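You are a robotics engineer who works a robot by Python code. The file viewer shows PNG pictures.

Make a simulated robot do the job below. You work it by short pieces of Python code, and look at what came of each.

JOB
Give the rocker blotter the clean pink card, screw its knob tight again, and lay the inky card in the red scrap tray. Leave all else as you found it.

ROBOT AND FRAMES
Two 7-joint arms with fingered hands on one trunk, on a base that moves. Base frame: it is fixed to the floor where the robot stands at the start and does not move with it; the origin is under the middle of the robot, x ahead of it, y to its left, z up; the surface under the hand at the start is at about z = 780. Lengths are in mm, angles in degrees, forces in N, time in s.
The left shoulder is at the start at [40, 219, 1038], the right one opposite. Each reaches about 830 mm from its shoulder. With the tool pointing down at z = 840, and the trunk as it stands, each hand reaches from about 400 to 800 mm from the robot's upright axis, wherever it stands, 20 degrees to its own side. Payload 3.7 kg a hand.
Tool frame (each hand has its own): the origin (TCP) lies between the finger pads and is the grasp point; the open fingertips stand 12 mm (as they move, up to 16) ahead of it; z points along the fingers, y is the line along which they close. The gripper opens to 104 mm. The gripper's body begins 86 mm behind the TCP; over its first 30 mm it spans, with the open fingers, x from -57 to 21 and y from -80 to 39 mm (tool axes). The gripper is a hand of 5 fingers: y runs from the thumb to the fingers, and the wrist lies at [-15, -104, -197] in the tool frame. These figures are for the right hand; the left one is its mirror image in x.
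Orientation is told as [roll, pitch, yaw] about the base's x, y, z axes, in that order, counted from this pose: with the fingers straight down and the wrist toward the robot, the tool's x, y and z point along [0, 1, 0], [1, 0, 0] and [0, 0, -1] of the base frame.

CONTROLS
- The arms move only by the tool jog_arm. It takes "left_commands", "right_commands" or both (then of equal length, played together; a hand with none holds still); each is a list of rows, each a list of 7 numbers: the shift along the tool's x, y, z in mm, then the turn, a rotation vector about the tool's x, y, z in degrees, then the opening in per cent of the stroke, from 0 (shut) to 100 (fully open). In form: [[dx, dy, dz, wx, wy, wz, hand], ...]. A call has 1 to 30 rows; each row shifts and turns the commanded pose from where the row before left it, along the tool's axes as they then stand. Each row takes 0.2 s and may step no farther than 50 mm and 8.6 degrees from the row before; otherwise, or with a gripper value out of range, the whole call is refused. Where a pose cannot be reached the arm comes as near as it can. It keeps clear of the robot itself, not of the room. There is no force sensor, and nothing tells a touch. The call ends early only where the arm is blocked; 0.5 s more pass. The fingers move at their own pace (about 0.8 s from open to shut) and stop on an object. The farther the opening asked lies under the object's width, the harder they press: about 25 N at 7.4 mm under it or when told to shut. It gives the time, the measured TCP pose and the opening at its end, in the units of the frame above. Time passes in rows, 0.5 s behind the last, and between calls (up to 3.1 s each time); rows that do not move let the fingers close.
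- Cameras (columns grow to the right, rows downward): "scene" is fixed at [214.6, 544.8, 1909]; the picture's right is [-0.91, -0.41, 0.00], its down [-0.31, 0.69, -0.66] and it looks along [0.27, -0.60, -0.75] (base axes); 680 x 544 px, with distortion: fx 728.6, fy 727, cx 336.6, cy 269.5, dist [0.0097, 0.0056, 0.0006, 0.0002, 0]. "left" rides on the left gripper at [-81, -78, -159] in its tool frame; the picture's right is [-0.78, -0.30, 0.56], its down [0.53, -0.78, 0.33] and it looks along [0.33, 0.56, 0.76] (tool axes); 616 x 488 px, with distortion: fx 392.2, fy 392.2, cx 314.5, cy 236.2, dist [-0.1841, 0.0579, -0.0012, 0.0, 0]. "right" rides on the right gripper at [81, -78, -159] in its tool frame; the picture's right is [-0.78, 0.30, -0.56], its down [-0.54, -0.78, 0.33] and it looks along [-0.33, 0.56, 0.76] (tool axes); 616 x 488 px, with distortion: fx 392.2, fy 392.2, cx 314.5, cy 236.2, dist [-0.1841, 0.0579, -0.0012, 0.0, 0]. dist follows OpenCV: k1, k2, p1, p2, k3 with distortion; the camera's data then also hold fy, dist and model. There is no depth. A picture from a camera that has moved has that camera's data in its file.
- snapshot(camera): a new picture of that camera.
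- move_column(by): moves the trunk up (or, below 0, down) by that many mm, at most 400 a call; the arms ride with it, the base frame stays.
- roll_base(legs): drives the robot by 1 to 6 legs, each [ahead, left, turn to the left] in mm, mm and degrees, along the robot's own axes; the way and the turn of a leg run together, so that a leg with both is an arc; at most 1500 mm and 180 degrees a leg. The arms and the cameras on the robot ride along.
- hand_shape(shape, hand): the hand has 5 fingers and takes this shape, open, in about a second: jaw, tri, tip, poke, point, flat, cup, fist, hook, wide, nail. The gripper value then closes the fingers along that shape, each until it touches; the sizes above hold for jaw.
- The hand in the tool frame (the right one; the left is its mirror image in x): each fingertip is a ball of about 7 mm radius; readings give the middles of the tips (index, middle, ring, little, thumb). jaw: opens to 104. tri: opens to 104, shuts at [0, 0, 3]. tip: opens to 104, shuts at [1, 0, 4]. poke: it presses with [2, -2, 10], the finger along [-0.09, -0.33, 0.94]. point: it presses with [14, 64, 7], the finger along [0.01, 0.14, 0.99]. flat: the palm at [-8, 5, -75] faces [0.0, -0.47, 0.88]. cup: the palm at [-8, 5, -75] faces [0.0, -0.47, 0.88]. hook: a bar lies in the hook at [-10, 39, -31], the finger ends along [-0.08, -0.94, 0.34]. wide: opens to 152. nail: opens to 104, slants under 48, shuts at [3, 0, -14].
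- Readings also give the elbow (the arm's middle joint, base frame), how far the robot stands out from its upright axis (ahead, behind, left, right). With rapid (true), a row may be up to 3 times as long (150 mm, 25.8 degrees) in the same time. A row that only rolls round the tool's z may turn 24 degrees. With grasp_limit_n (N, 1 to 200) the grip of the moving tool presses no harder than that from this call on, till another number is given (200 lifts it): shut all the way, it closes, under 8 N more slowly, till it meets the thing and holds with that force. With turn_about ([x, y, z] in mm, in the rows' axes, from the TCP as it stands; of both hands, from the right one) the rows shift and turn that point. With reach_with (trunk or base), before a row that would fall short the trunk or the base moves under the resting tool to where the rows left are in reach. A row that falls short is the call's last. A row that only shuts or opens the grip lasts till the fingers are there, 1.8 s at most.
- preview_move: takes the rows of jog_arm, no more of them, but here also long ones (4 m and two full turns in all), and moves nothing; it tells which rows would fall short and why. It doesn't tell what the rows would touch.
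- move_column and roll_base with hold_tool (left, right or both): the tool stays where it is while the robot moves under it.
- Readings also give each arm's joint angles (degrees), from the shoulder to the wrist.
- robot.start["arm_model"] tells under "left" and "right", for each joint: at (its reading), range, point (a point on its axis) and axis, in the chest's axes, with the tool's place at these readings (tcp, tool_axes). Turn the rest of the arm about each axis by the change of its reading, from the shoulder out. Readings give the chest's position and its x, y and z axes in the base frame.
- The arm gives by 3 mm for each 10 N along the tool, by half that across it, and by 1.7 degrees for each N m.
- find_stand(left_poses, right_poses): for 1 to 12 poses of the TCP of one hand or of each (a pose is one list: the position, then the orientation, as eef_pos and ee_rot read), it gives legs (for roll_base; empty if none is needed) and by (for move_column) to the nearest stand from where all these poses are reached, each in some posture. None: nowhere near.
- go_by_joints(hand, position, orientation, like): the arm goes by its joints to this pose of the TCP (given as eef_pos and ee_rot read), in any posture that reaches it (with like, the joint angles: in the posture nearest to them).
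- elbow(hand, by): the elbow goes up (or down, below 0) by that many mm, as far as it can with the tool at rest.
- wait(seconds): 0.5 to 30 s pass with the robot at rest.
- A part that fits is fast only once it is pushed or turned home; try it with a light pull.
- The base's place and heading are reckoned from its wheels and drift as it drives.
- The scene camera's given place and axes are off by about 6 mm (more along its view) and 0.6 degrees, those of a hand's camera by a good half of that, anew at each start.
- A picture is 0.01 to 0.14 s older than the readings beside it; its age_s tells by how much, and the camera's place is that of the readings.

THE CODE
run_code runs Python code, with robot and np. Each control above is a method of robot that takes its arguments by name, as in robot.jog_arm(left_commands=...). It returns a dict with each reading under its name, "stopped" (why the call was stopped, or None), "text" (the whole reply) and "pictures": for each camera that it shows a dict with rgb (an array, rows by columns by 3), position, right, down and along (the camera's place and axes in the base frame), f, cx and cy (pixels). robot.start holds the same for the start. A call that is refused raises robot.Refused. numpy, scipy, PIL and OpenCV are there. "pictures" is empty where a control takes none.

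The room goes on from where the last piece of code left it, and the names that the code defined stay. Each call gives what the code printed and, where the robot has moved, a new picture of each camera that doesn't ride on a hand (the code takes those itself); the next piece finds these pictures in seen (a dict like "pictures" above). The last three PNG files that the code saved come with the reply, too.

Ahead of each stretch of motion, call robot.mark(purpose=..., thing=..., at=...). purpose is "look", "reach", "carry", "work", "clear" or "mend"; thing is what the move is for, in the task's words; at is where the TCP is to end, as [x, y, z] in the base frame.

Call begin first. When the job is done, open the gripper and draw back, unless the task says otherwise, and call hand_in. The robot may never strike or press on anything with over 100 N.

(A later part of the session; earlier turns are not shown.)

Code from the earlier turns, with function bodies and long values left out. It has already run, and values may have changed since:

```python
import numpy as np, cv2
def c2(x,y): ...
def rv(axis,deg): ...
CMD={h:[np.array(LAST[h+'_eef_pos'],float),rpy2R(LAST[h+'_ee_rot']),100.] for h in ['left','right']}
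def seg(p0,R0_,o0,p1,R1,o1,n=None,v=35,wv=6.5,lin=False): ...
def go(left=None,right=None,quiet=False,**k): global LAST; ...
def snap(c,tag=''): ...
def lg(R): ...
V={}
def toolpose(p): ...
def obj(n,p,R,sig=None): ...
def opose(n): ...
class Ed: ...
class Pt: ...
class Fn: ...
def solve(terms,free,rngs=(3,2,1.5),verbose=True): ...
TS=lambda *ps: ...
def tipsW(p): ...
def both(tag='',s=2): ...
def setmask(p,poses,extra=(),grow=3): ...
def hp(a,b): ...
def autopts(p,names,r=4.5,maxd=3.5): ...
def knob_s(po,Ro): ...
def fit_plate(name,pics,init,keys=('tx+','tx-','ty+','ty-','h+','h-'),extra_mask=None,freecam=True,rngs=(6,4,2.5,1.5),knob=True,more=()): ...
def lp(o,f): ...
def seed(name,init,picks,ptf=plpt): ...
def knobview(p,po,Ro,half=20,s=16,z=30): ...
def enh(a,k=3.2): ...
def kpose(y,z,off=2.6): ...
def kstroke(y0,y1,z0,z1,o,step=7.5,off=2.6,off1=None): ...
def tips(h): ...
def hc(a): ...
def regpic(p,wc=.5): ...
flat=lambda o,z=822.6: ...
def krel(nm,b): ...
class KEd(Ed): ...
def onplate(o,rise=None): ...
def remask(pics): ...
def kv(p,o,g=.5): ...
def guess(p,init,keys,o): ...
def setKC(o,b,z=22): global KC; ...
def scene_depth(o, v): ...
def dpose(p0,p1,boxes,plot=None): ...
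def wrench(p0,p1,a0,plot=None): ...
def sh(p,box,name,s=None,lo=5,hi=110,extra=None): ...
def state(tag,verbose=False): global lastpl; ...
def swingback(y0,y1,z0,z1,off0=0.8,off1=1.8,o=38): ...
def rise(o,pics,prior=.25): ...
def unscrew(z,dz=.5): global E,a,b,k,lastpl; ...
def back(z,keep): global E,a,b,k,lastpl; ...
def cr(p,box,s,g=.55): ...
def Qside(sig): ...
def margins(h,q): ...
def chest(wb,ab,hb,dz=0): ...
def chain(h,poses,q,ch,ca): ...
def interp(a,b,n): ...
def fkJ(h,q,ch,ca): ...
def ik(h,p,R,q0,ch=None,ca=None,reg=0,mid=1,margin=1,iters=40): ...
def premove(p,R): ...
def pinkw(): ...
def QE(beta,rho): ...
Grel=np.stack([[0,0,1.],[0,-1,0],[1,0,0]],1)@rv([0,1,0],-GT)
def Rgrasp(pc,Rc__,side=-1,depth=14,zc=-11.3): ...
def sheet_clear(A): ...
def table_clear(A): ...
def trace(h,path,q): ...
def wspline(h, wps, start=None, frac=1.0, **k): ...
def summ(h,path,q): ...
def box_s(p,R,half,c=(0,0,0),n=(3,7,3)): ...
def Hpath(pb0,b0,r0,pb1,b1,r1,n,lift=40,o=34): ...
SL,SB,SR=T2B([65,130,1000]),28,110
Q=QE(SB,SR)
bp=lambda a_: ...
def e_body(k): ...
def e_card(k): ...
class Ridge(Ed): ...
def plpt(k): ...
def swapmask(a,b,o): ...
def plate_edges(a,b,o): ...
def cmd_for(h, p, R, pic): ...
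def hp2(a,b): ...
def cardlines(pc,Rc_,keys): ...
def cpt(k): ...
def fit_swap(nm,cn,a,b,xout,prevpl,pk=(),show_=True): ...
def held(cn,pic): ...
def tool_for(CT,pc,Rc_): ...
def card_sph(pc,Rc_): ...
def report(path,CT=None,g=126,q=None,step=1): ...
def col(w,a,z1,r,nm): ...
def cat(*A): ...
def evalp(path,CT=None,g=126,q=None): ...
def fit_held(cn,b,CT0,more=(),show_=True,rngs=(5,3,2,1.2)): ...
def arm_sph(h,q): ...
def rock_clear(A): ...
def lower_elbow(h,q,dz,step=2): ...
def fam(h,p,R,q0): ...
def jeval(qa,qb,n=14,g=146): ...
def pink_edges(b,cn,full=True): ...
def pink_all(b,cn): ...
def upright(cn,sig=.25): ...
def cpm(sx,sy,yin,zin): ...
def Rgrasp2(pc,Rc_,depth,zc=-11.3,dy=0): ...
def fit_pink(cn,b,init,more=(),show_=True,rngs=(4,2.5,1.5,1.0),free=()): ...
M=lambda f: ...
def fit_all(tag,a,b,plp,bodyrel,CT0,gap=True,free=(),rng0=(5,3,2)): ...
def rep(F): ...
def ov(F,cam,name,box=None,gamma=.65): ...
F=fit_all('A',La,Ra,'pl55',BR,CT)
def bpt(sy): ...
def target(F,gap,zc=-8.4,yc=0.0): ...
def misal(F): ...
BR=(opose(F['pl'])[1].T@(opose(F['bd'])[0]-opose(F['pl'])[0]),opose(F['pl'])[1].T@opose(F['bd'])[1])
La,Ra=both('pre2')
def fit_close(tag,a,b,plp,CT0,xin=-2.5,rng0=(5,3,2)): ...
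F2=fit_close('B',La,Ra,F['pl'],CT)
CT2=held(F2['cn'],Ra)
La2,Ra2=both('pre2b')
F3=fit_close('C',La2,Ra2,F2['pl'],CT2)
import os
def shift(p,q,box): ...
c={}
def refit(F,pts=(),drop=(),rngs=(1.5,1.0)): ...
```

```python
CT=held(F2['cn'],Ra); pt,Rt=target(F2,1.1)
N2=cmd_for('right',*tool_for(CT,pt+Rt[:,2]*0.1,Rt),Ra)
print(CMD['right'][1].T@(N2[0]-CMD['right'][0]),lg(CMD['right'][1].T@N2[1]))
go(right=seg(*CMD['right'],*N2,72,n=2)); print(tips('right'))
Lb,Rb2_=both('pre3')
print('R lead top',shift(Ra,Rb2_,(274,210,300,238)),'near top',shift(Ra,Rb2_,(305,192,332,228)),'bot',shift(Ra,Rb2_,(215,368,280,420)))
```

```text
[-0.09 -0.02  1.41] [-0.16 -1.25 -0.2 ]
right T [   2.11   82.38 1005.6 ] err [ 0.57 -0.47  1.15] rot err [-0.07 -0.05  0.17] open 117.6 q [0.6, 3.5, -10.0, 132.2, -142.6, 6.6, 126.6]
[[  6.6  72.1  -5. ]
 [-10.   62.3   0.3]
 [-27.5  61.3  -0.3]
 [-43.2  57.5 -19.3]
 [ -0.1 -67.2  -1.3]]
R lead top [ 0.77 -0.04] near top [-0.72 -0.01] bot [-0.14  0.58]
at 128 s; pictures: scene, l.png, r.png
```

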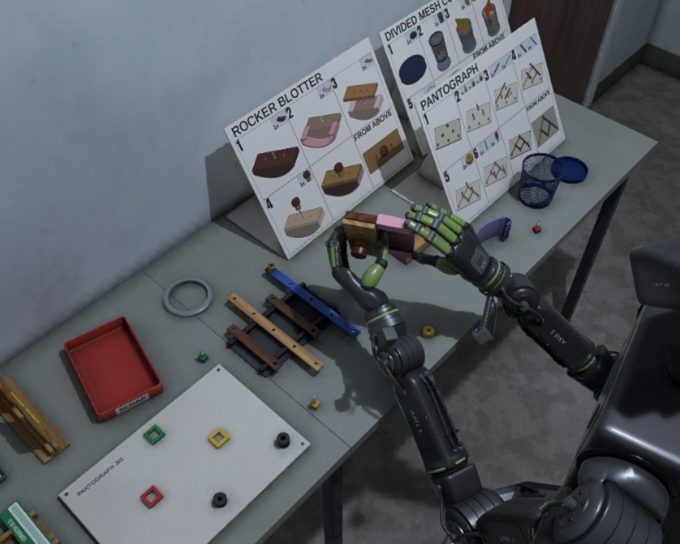

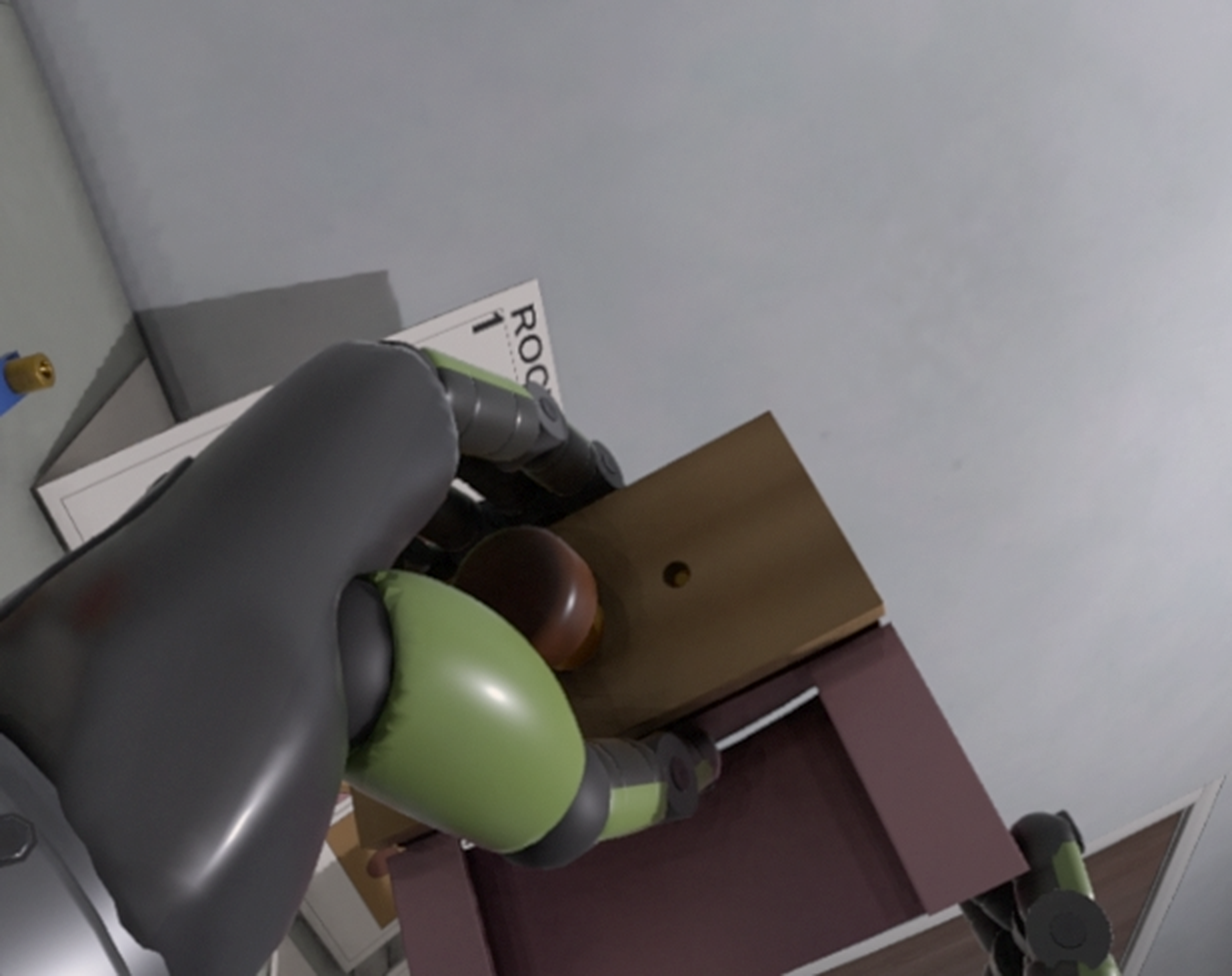

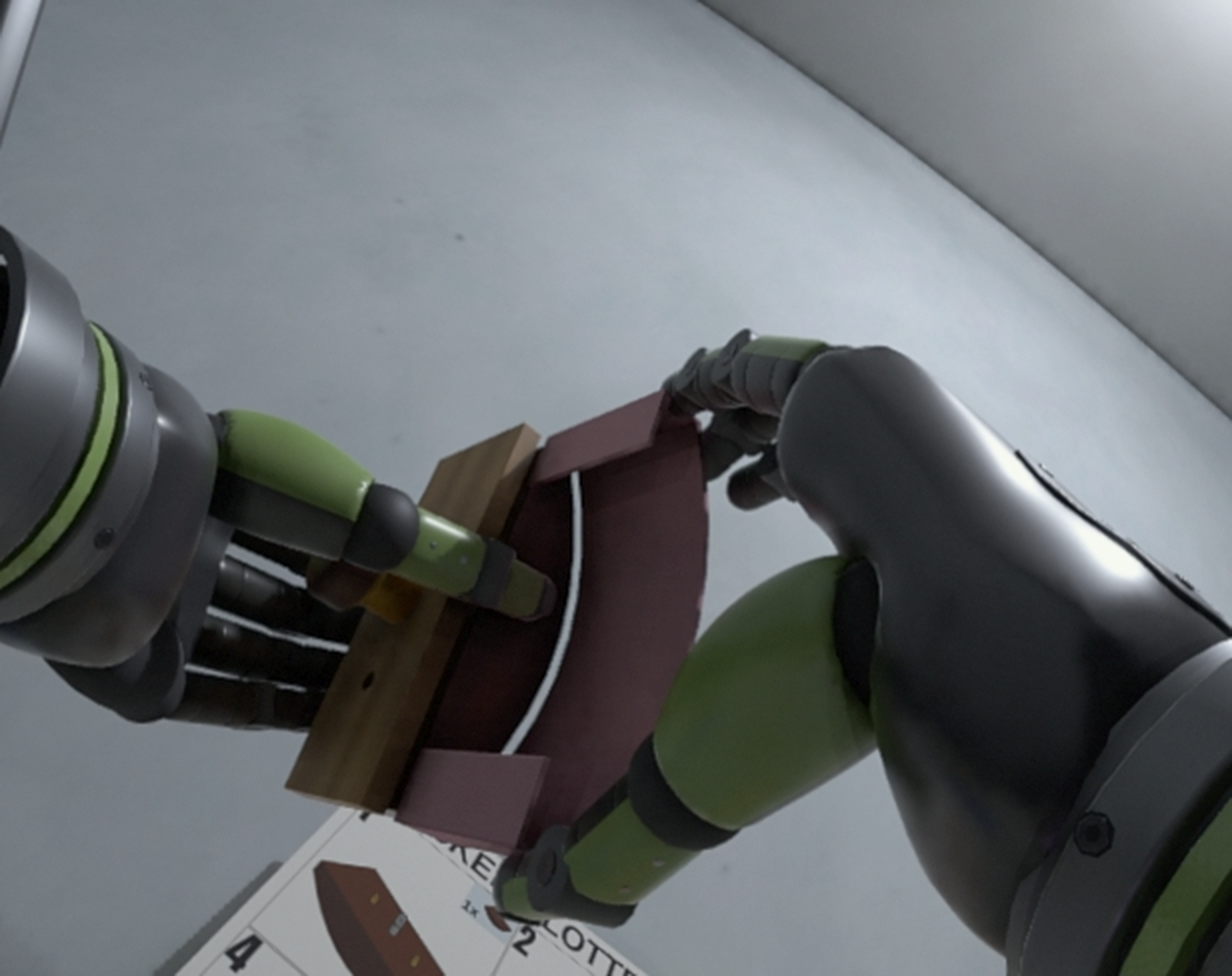

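```python
La,Ra=Lb,Rb2_
CTa=held(F['cn'],F['b'])
F4=fit_close('D',La,Ra,F2['pl'],CTa); rep(F4); misal(F4)
refit(F4,drop=[('left','card','tab:++'),('left','card','tab:--'),('right','card','arci:+'),('right','body','arc:-')])
refit(F4,drop=[('left','card','tab:--')]); rep(F4)
c={}
for t in F4['Ec']+F4['Eb']: 
    r_=t.res(c)*t.sig; print(t.p['cam'],t.kind,t.key,len(r_),r_.mean().round(2) if len(r_) else '',r_.std().round(2) if len(r_) else '',end=' | ')
ov(F4,'a','a.png',box=(175,405,250,460),gamma=.6); ov(F4,'a','b.png',box=(380,280,480,370),gamma=.8); ov(F4,'b','c.png',box=(165,350,280,435),gamma=.7)
```

```text
n 293 median px 0.118 rms 0.22
body in plate [ -0.24  -0.33 -10.84] [-0.17 -0.45 -0.14]
card lead centre in body [-27.52   0.01   1.13] rot [-0.41  0.87 -0.12]
card lead centre in plate [-27.77  -0.25  -9.92] rot [-0.58  0.43 -0.26]
card in tool [16.82  2.75 20.26] [-2.48 -0.93 -0.24] tips [[-26.475985603362858, -69.16042871217518, -8.245680848609702], [-24.652356736207505, 70.33220449079144, -9.490534196375616]]
lead off [-0.85 -0.12 -1.33] rot [-0.5   0.65 -0.19]
n 235 median px 0.08 rms 0.229
lead off [-0.98  0.02 -1.23] rot [-0.37  0.7   0.04]
n 287 median px 0.092 rms 0.236
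lead off [-0.89 -0.03 -1.29] rot [-0.4   0.68 -0.06]
body in plate [ -0.24  -0.33 -10.82] [-0.17 -0.44 -0.14]
card lead centre in body [-27.56   0.1    1.16] rot [-0.32  0.9   0.02]
card lead centre in plate [-27.81  -0.16  -9.88] rot [-0.49  0.46 -0.13]
card in tool [16.89  2.71 20.12] [-2.38 -0.89 -0.1 ] tips [[-26.521761097709582, -69.14879368254567, -8.23504176558992], [-24.34708907119202, 70.33640334982232, -9.7252130371335]]
right card arc:- 16 -0.09 0.3 | right card tip:+ 12 -0.0 0.14 | right card tipi:- 10 -0.17 0.16 | right card cor:- 11 0.1 0.05 | right card tabi:-- 3 0.09 0.11 | right card tabi:-+ 8 0.01 0.1 | right card arci:+ 22 -0.03 0.18 | right card tab:++ 8 -0.45 0.49 | left card cor:- 10 -0.07 0.1 | left card tab:-- 8 0.52 0.22 | left card tip:- 11 0.06 0.13 | left card cor:+ 5 0.24 0.57 | left card arc:- 6 -0.04 0.04 | left card tab:+- 8 0.08 0.13 | left card tab:++ 7 -0.04 0.55 | left card arci:+ 8 0.04 0.12 | right body arc:- 23 -0.02 0.22 | left body arc:- 9 -0.01 0.11 |
at 128 s; pictures: a.png, b.png, c.png
```

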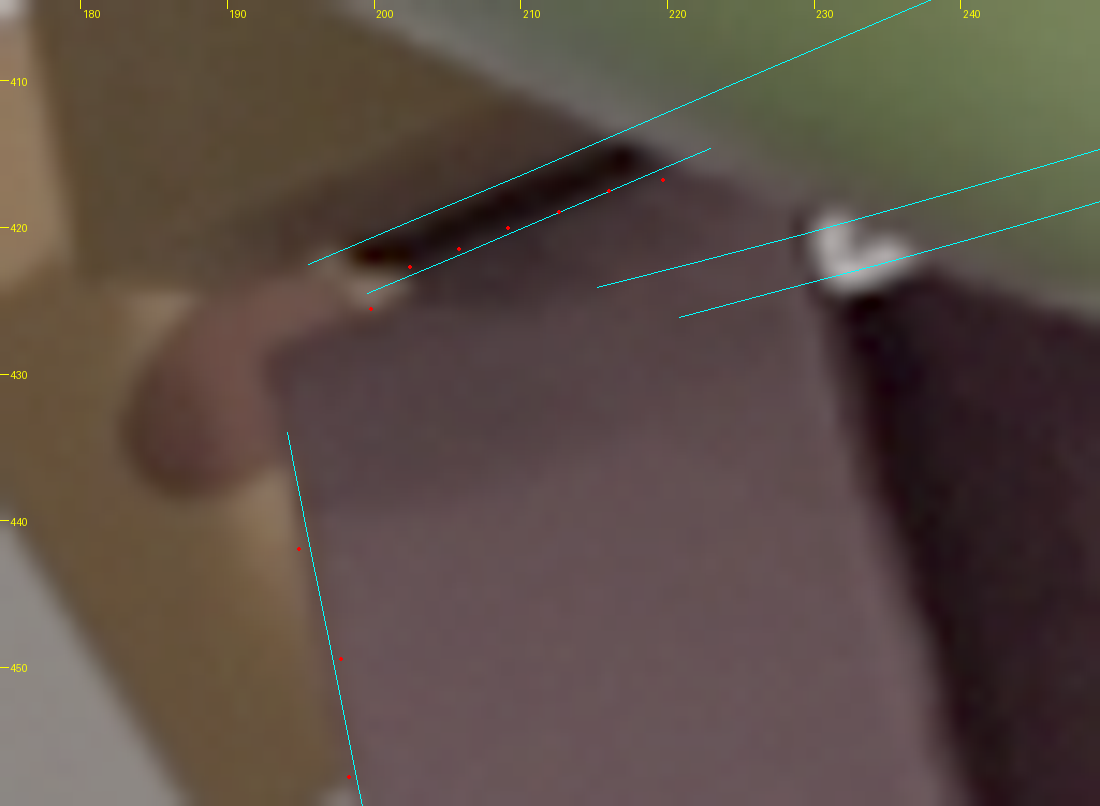

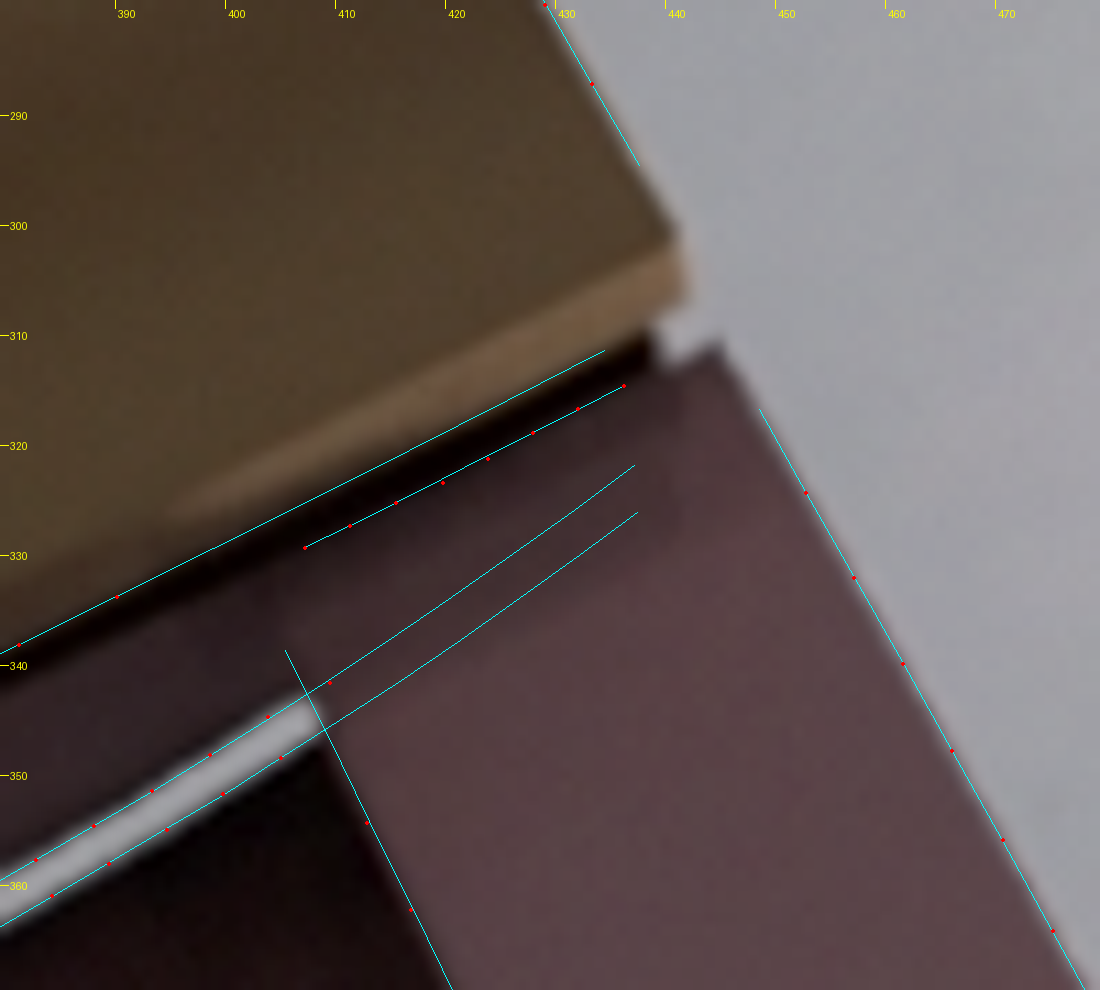

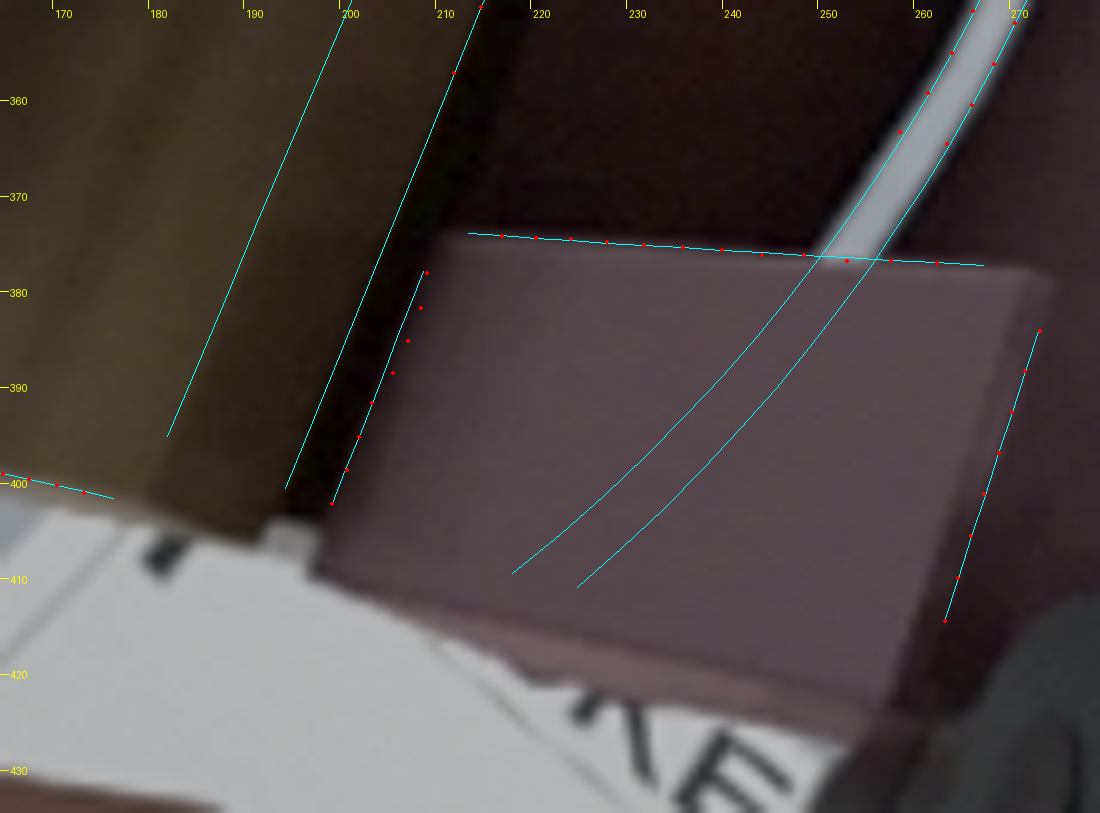

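```python
CT4=held(F4['cn'],Ra)
def card_only(b,CT0,cn='tmpc'):
    regpic(b); tp,tR=toolpose(b); obj(cn,tp+tR@CT0[0],tR@CT0[1],[.3,.3,1,1,1,.3]); bb=dict(b); bb.pop('mask',None)
    E=[Ed(bb,cn,'card','arc:-',.1,.5),Ed(bb,cn,'card','tip:+',.08,.92),Ed(bb,cn,'card','tipi:-',.08,.92),Ed(bb,cn,'card','cor:-',.15,.9),Ed(bb,cn,'card','tabi:-+'),Ed(bb,cn,'card','arci:+',.18,.72)]
    solve(E,['o_'+cn],(2.5,1.5,1),verbose=False); d=V['o_'+cn]; return np.r_[d[2]-np.radians(d[4])*26.9,d]
print(card_only(Ra,CT4).round(2))
for i in range(2):
    LAST=robot.wait(seconds=0.5); b_=snap('right','w'); print(card_only(b_,CT4).round(2),tips('right')[[0,1,4]].tolist(),LAST['right_opening'])
```

```text
[ 0.01  0.03 -0.01  0.    0.01 -0.01  0.02]
[ 0.    0.03 -0.02 -0.    0.02 -0.    0.04] [[6.6, 72.1, -5.0], [-10.0, 62.3, 0.3], [-0.1, -67.2, -1.3]] 117.6
[-0.01  0.04 -0.02 -0.01  0.01 -0.01  0.03] [[6.6, 72.1, -5.0], [-10.0, 62.3, 0.3], [-0.1, -67.2, -1.3]] 117.6
at 129 s; pictures: scene
```

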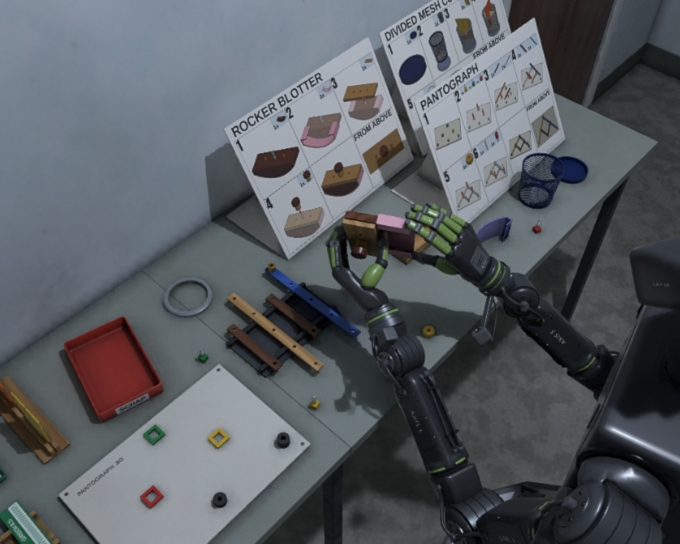

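```python
pt,Rt=target(F4,0.8)
N3=cmd_for('right',*tool_for(CT4,pt-Rt[:,2]*.1,Rt),Ra)
print(CMD['right'][1].T@(N3[0]-CMD['right'][0]),lg(CMD['right'][1].T@N3[1]))
go(right=seg(*CMD['right'],*N3,72,n=2)); print(tips('right'))
La,Ra=both('pre4')
print(card_only(Ra,CT4).round(2))
F5=fit_close('E',La,Ra,F4['pl'],held('tmpc',Ra),rng0=(4,2.5,1.5)); misal(F5)
refit(F5,drop=[('left','card','tab:++'),('left','card','tab:--'),('right','card','arci:+'),('right','body','arc:-'),('right','card','tab:++')])
refit(F5,drop=[('left','card','tab:--'),('left','card','tab:++')]); rep(F5)
for f in ('l.png','r.png'): os.remove(f)
ov(F5,'b','a.png',box=(235,190,325,280),gamma=.7); ov(F5,'a','b.png',box=(380,280,480,370),gamma=.8); ov(F5,'b','c.png',box=(165,350,280,435),gamma=.6)
```

```text
[ 0.66 -0.09  0.11] [0.16 0.68 0.38]
right T [   2.23   82.95 1005.2 ] err [ 0.75 -0.5   1.04] rot err [-0.03 -0.15 -0.17] open 117.6 q [0.6, 3.4, -9.9, 132.2, -142.1, 6.9, 126.8]
[[  6.6  72.1  -5. ]
 [-10.   62.3   0.3]
 [-27.5  61.3  -0.3]
 [-43.2  57.5 -19.3]
 [ -0.1 -67.2  -1.3]]
[-0.12  0.1  -0.04 -0.09 -0.04  0.07 -0.03]
n 300 median px 0.109 rms 0.22
lead off [-0.82  0.72 -0.25] rot [ 0.15  0.12 -0.47]
n 230 median px 0.091 rms 0.207
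lead off [-0.72  0.7  -0.2 ] rot [ 0.13  0.12 -0.58]
n 284 median px 0.098 rms 0.224
lead off [-0.66  0.69 -0.36] rot [ 0.13  0.18 -0.56]
body in plate [ -0.22  -0.33 -10.78] [-0.17 -0.43 -0.15]
card lead centre in body [-27.34   0.81   2.07] rot [ 0.22  0.39 -0.48]
card lead centre in plate [-27.57   0.56  -8.92] rot [ 0.05 -0.04 -0.63]
card in tool [16.93  2.66 20.02] [-2.33 -0.86 -0.05] tips [[-26.484393375342748, -69.17722335132957, -8.248629194539783], [-24.185734983149807, 70.30465511105864, -9.858520557204898]]
at 130 s; pictures: scene, a.png, b.png, c.png
```

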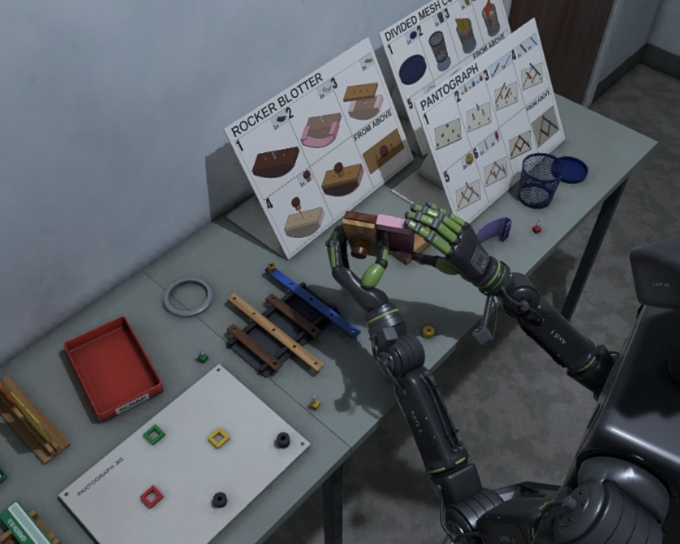

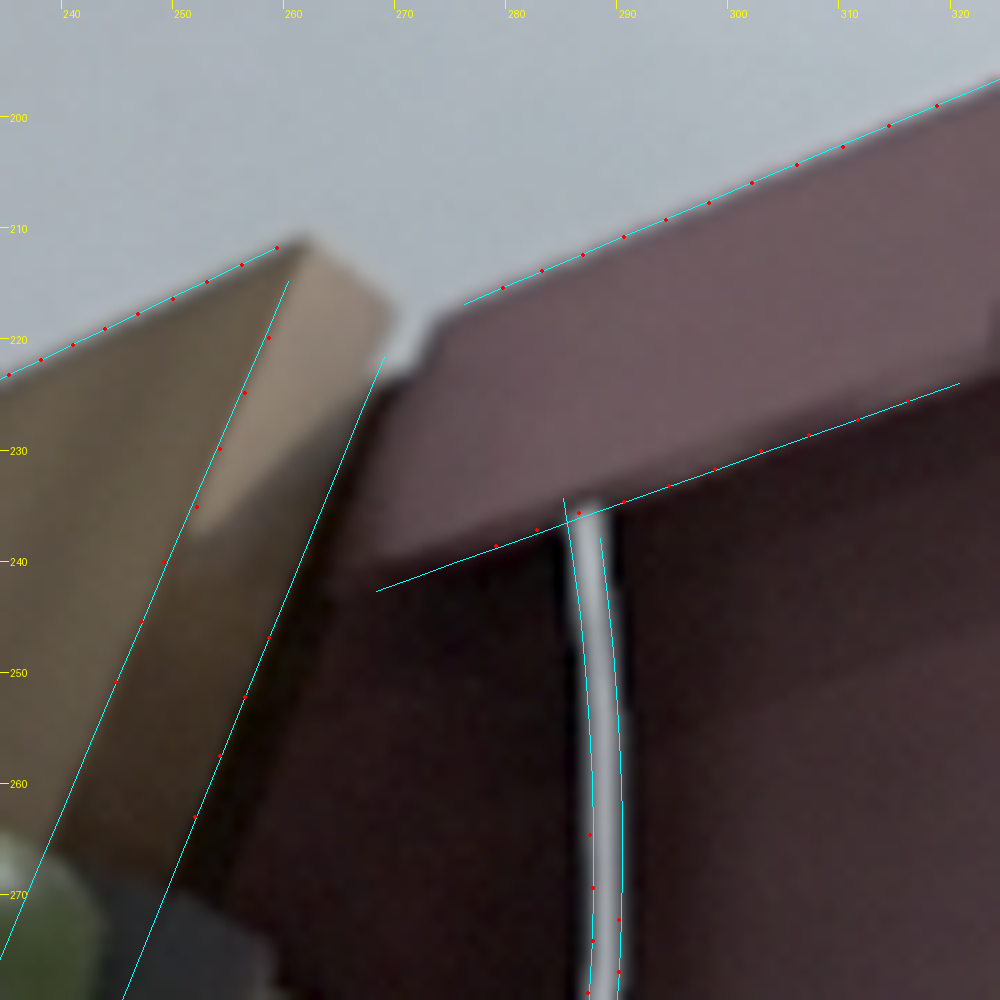

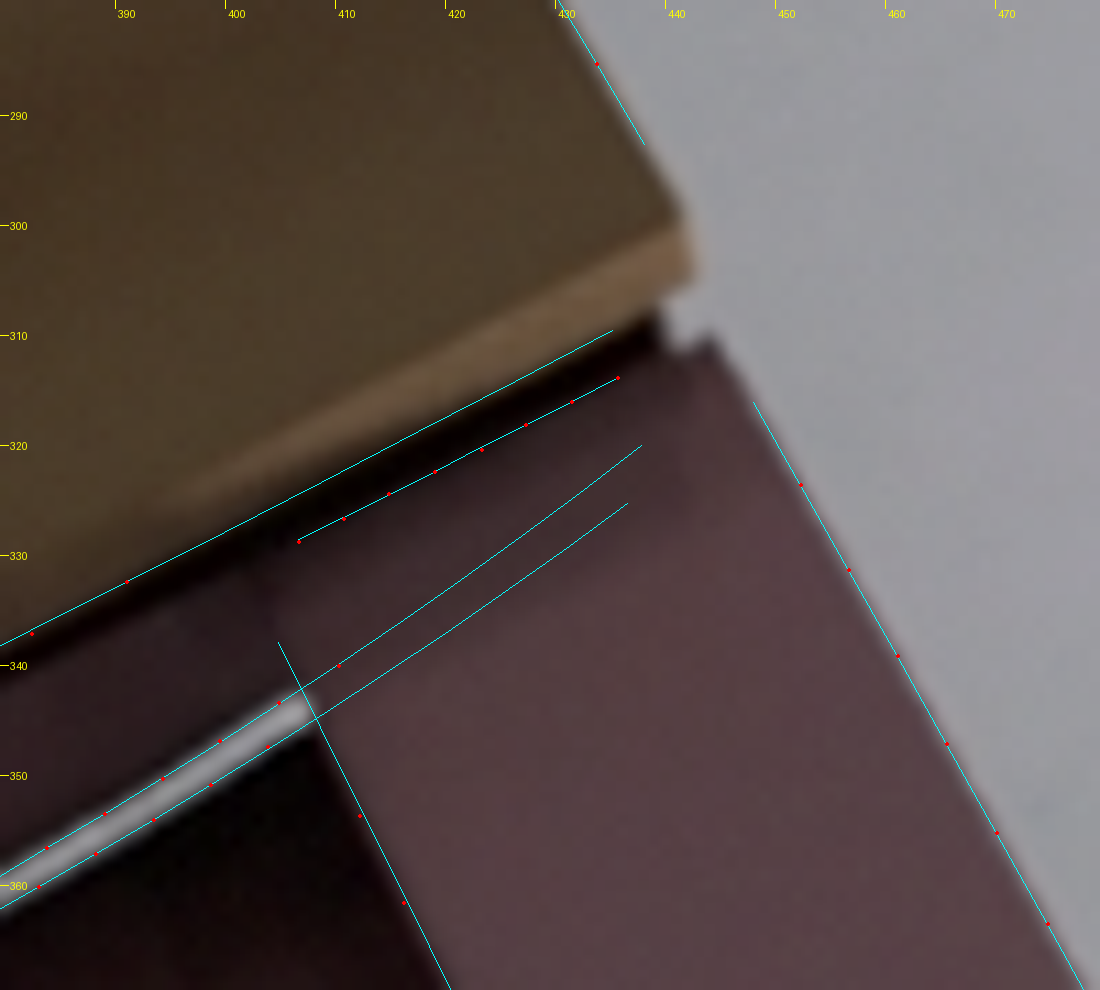

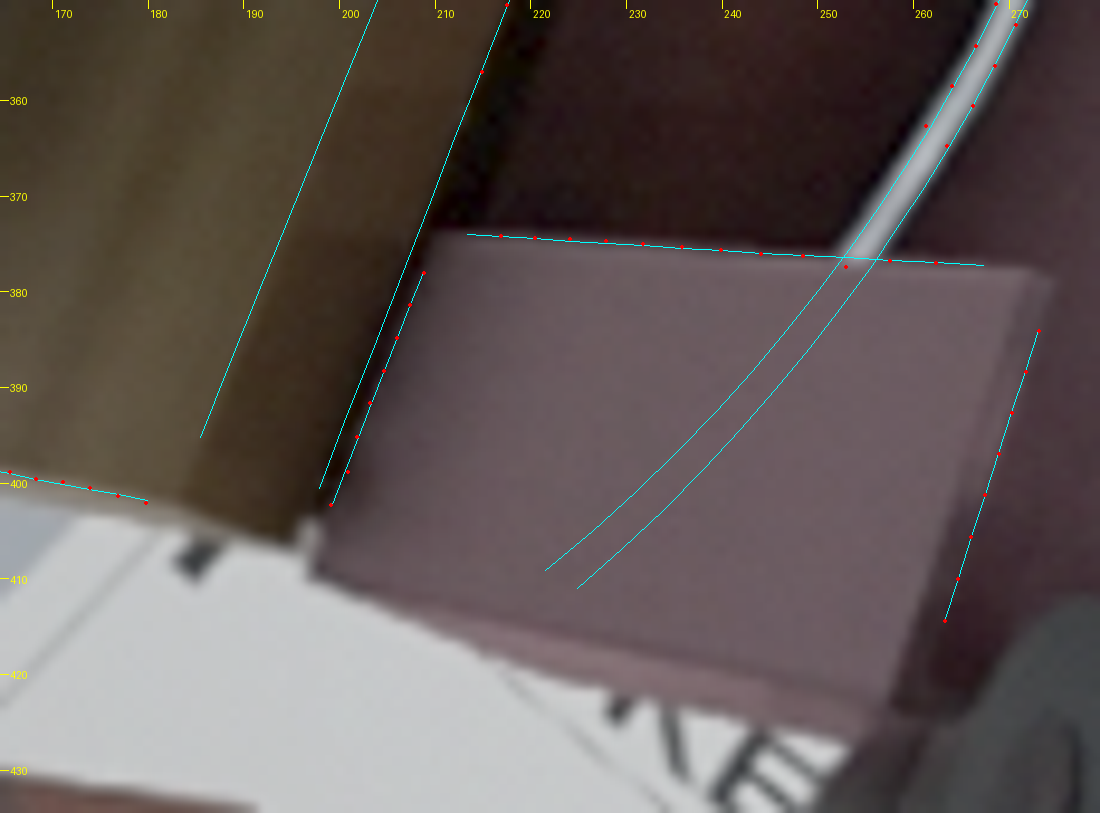

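```python
CT5=held(F5['cn'],Ra); pt,Rt=target(F5,0); hw=V['card'][1]; lead0=pt+Rt[:,0]*hw; refpic=Ra
def inpose(x,y=0,z=0,psi=0):
    R=Rt@rv([0,0,1],psi); return (*cmd_for('right',*tool_for(CT5,lead0+Rt@[x,y,z]-R[:,0]*hw,R),refpic),72)
path=[inpose(.2,.55,0,-1.4),inpose(.7,-.15,0,-1.4),inpose(1.0,-.15,0,-1.4),inpose(3.5,-.1,0,-1.0),inpose(7,0,0,-.3)]
go(right=path); print(tips('right'))
La,Ra=both('in1')
```

```text
right T [   7.26   88.1  1004.8 ] err [-0.9   0.77  0.17] rot err [ 0.02  0.21 -0.04] open 117.6 q [2.0, 2.1, -9.6, 131.3, -142.2, 8.5, 126.2]
[[  6.6  72.1  -5. ]
 [-10.   62.3   0.3]
 [-27.5  61.3  -0.3]
 [-43.2  57.5 -19.3]
 [ -0.1 -67.2  -1.3]]
at 132 s; pictures: scene, l.png, r.png
```

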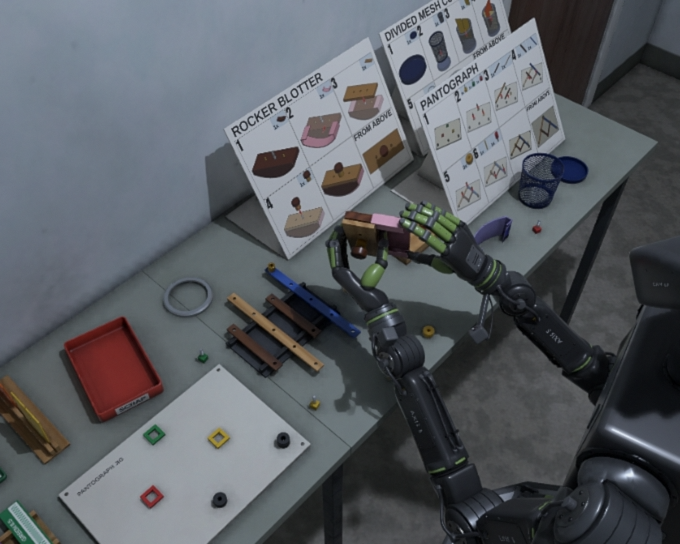

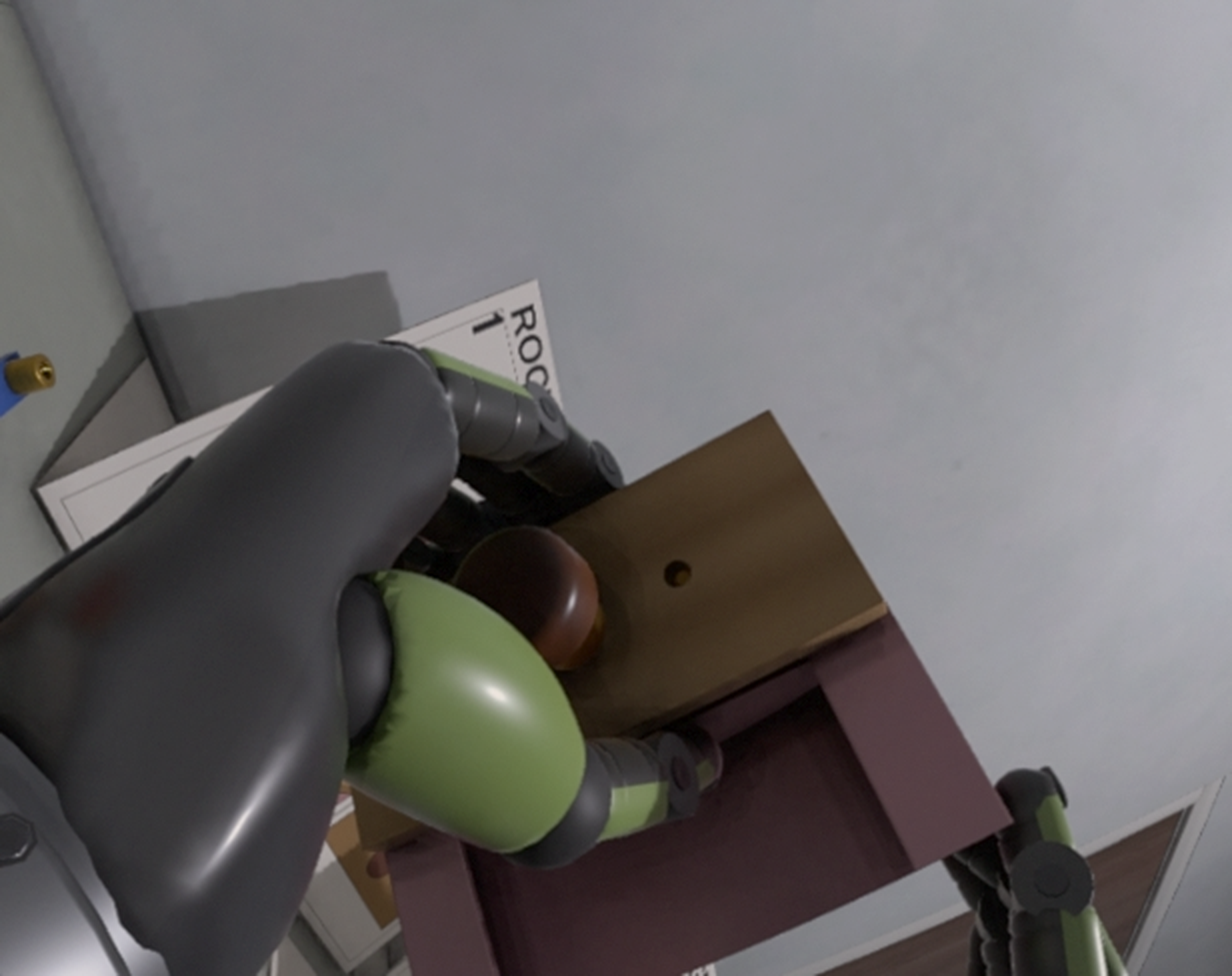

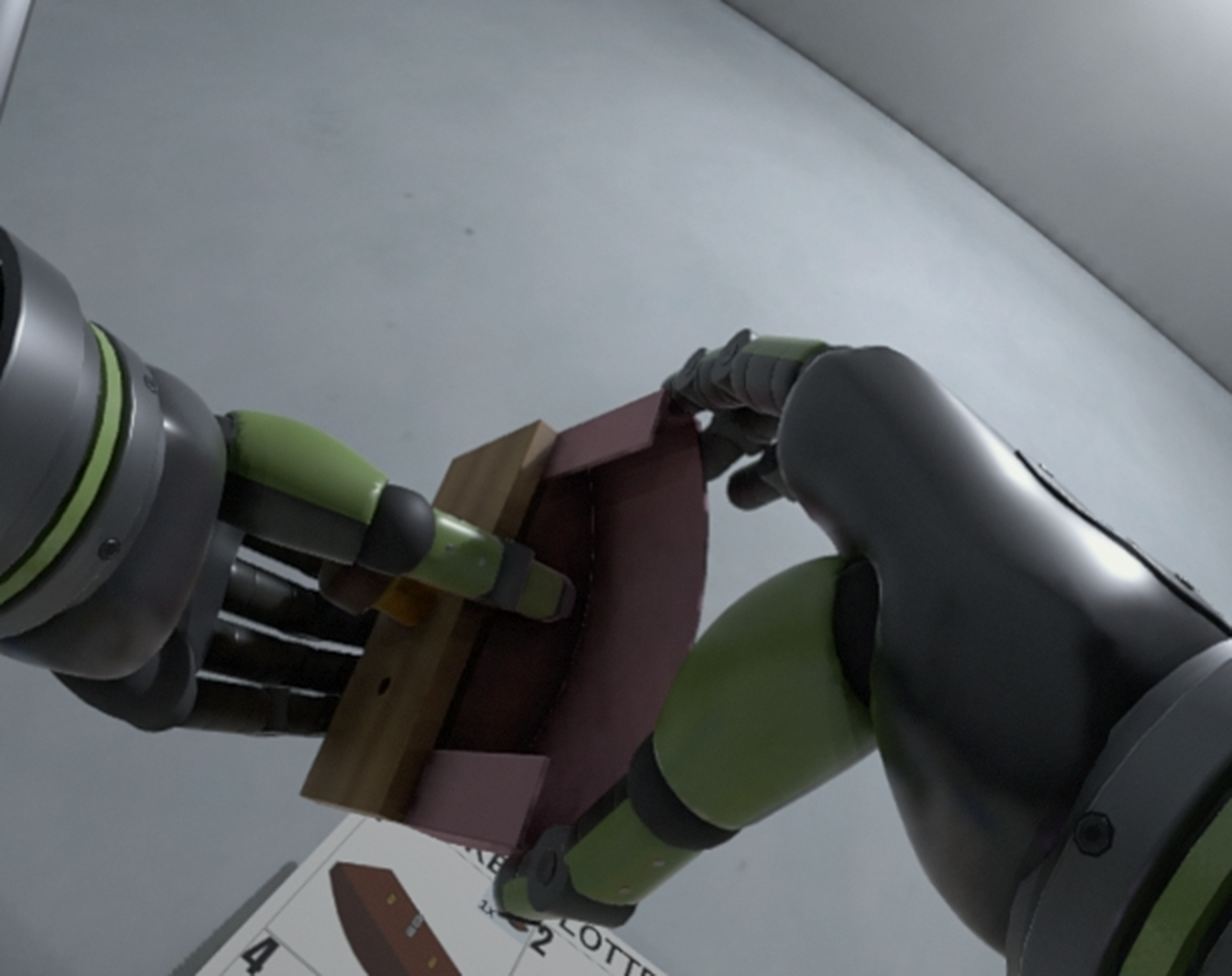

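```python
print(card_only(Ra,CT5).round(2))
F6=fit_close('F',La,Ra,F5['pl'],held('tmpc',Ra),xin=7,rng0=(4,2.5,1.5)); d=misal(F6); rep(F6)
if 5<d[0]<9:
    CT5=held(F6['cn'],Ra); pt,Rt=target(F6,0); lead0=pt+Rt[:,0]*hw; refpic=Ra
    xe=26.8+hw+0.2
    path=[inpose(x) for x in d[0]+(xe-d[0])*np.array([.1,.24,.4,.56,.72,.86,.95,1])]
    print(summ('right',path,LAST['right_joint angles']))
    go(right=path); print(tips('right'))
    La,Ra=both('in2')
```

```text
[ 0.5  -0.25  0.14  0.29  0.18 -0.46  0.15]
n 163 median px 0.124 rms 0.261
lead off [ 8.86 -2.05 -2.88] rot [-1.04  2.32 -0.48]
body in plate [ -0.29  -0.34 -10.84] [-0.16 -0.44 -0.18]
card lead centre in body [-17.79  -1.91  -0.46] rot [-0.97  2.54 -0.38]
card lead centre in plate [-18.08  -2.2  -11.44] rot [-1.12  2.1  -0.57]
card in tool [15.42  3.7  22.53] [-3.56  1.44 -0.8 ] tips [[-27.531722849402524, -68.39547627311593, -8.872699827164983], [-26.919577068874005, 71.10548880047456, -7.397565568786505]]
(np.float64(6.81302946374908e-09), np.float64(13.577836062150368), array([   8.17,   -4.47,   -5.58,  122.33, -116.12,   13.96,   99.58]))
right T [  48.76  107.8  1001.2 ] err [0.06 0.16 0.41] rot err [ 0.1  -0.1   0.02] open 117.9 q [9.2, 3.1, -10.9, 122.5, -140.7, 7.1, 128.4]
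[[  6.6  72.1  -5. ]
 [-10.8  61.7   2. ]
 [-27.5  61.3  -0.3]
 [-43.2  57.5 -19.3]
 [  1.  -66.2  -2.5]]
at 134 s; pictures: scene, l.png, r.png
```

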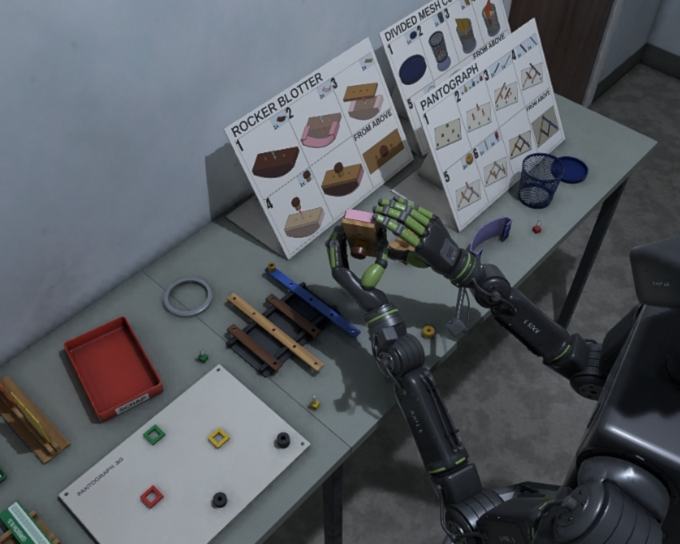

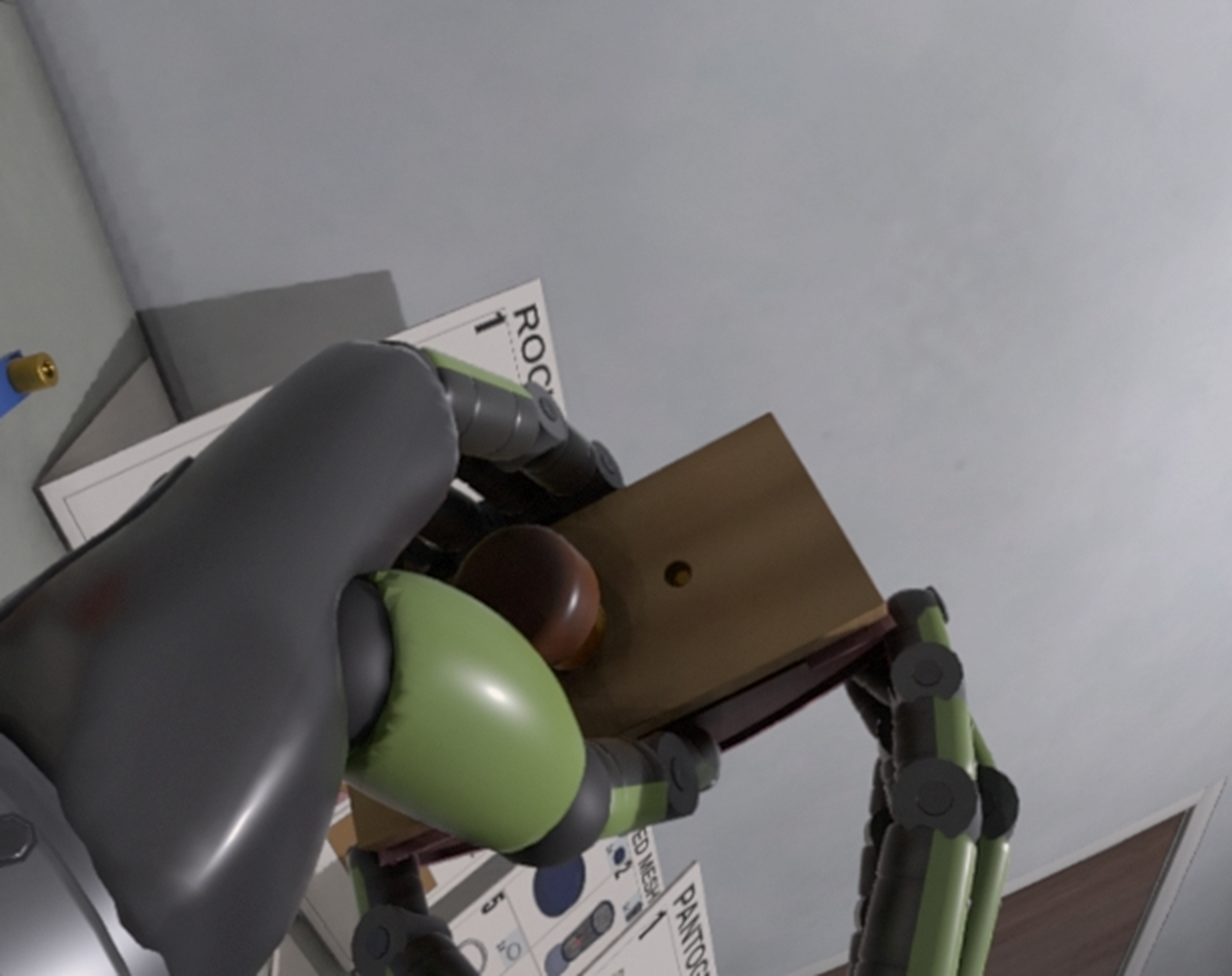

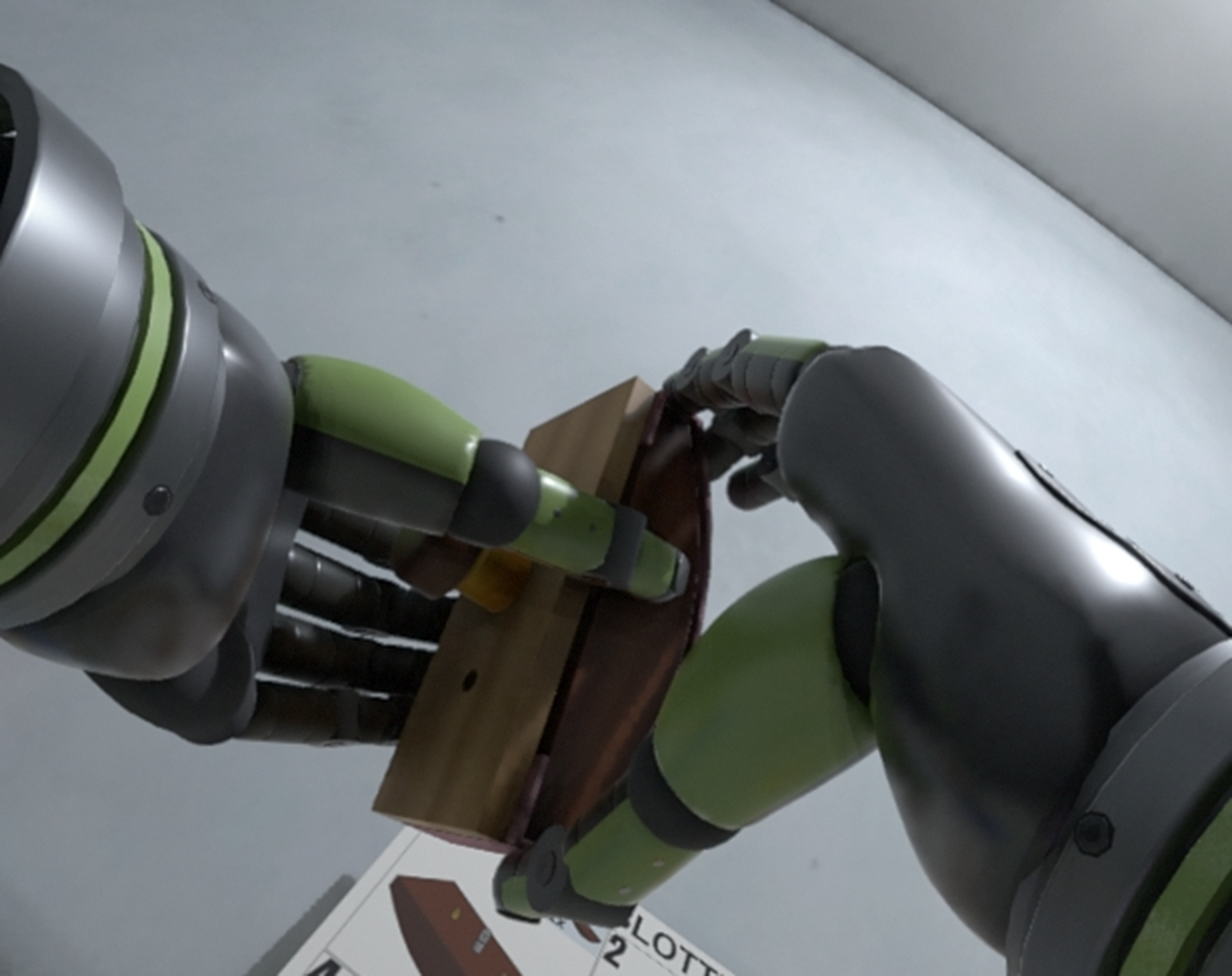

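```python
def fit_on(tag,a,b,plp,x0,pts=(),rng0=(5,3,2),show_=True,right_free=False):
    pl,cn='pl'+tag,'cd'+tag
    obj(pl,*opose(plp),[4]*3+[3]*3); swapmask(a,b,pl)
    Ep=[Ed(a,pl,'plate',k) for k in ('tx+','h-')]+[Ed(a,pl,'plate','ty-',.25,1),Ed(a,pl,'plate','tx-',.03,.4)]+[Ed(b,pl,'plate',k) for k in ('ty-','ty+','h+','tx-')]+[Ed(b,pl,'plate','tx+',.62,1),Ed(b,pl,'plate','tx+',0,.2),Ed(b,pl,'plate','bx-',.2,.8)]
    solve(Ep,['o_'+pl]+TS(a,b),rng0)
    p_,R_=opose(pl); obj(cn,p_+R_@[x0,0,-8.5],R_,[5,.4,.4,.3,.6,1])
    bb=dict(b); bb.pop('mask'); aa=dict(a); aa.pop('mask')
    if pts: solve([Pt({'a':aa,'b':bb}[c],'q%d'%i,uv,.5,lp(cn,cpt(k))) for i,(c,k,uv) in enumerate(pts)],['o_'+cn],(1,))
    Ec=[Ed(bb,cn,'card','arc:-',.12,.9 if right_free else .5),Ed(bb,cn,'card','tabi:--'),Ed(bb,cn,'card','tabi:-+'),Ed(aa,cn,'card','arc:-',.12,.36)]
    solve(Ec,['o_'+cn],(2,1.2,1))
    pc,Rc_=opose(cn); print('plate',Q.T@(p_-SL),lg(Q.T@R_),'card in plate',R_.T@(pc-p_),lg(R_.T@Rc_))
    F_=dict(pl=pl,cn=cn,Ep=Ep,Eb=[],Ec=Ec,a=a,b=b,aa=aa,bb=bb)
    if show_: ov(F_,'b','a.png',gamma=.6); ov(F_,'a','b.png',box=(165,280,470,450),gamma=.6)
    return F_
F7=fit_on('G',La,Ra,F5['pl'],-2.5,[('a','c--',c2(895,622)),('a','t--',c2(811,670)),('a','c-+',c2(381,866)),('b','c--',c2(663,392)),('b','t--',c2(649,446)),('b','t-+',c2(541,755))])
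tp,tR=toolpose(Ra); pc,Rc_=opose('cdG'); print('card in tool',tR.T@(pc-tp),lg(Grel@tR.T@Rc_),((tipsW(Ra)-pc)@Rc_)[[0,4]])
```

```text
n 121 median px 0.111 rms 0.243
n 12 median px 0.881 rms 0.835
n 40 median px 0.062 rms 0.148
plate [-0.58  1.05  9.15] [0.5  0.92 2.98] card in plate [-2.08 -0.36 -8.59] [ 0.02 -0.21 -0.03]
card in tool [15.61  3.01 20.93] [-2.2   1.6  -0.24] [[-26.64 -68.97  -7.78]
 [-25.64  69.46  -8.37]]
at 134 s; pictures: a.png, b.png
```

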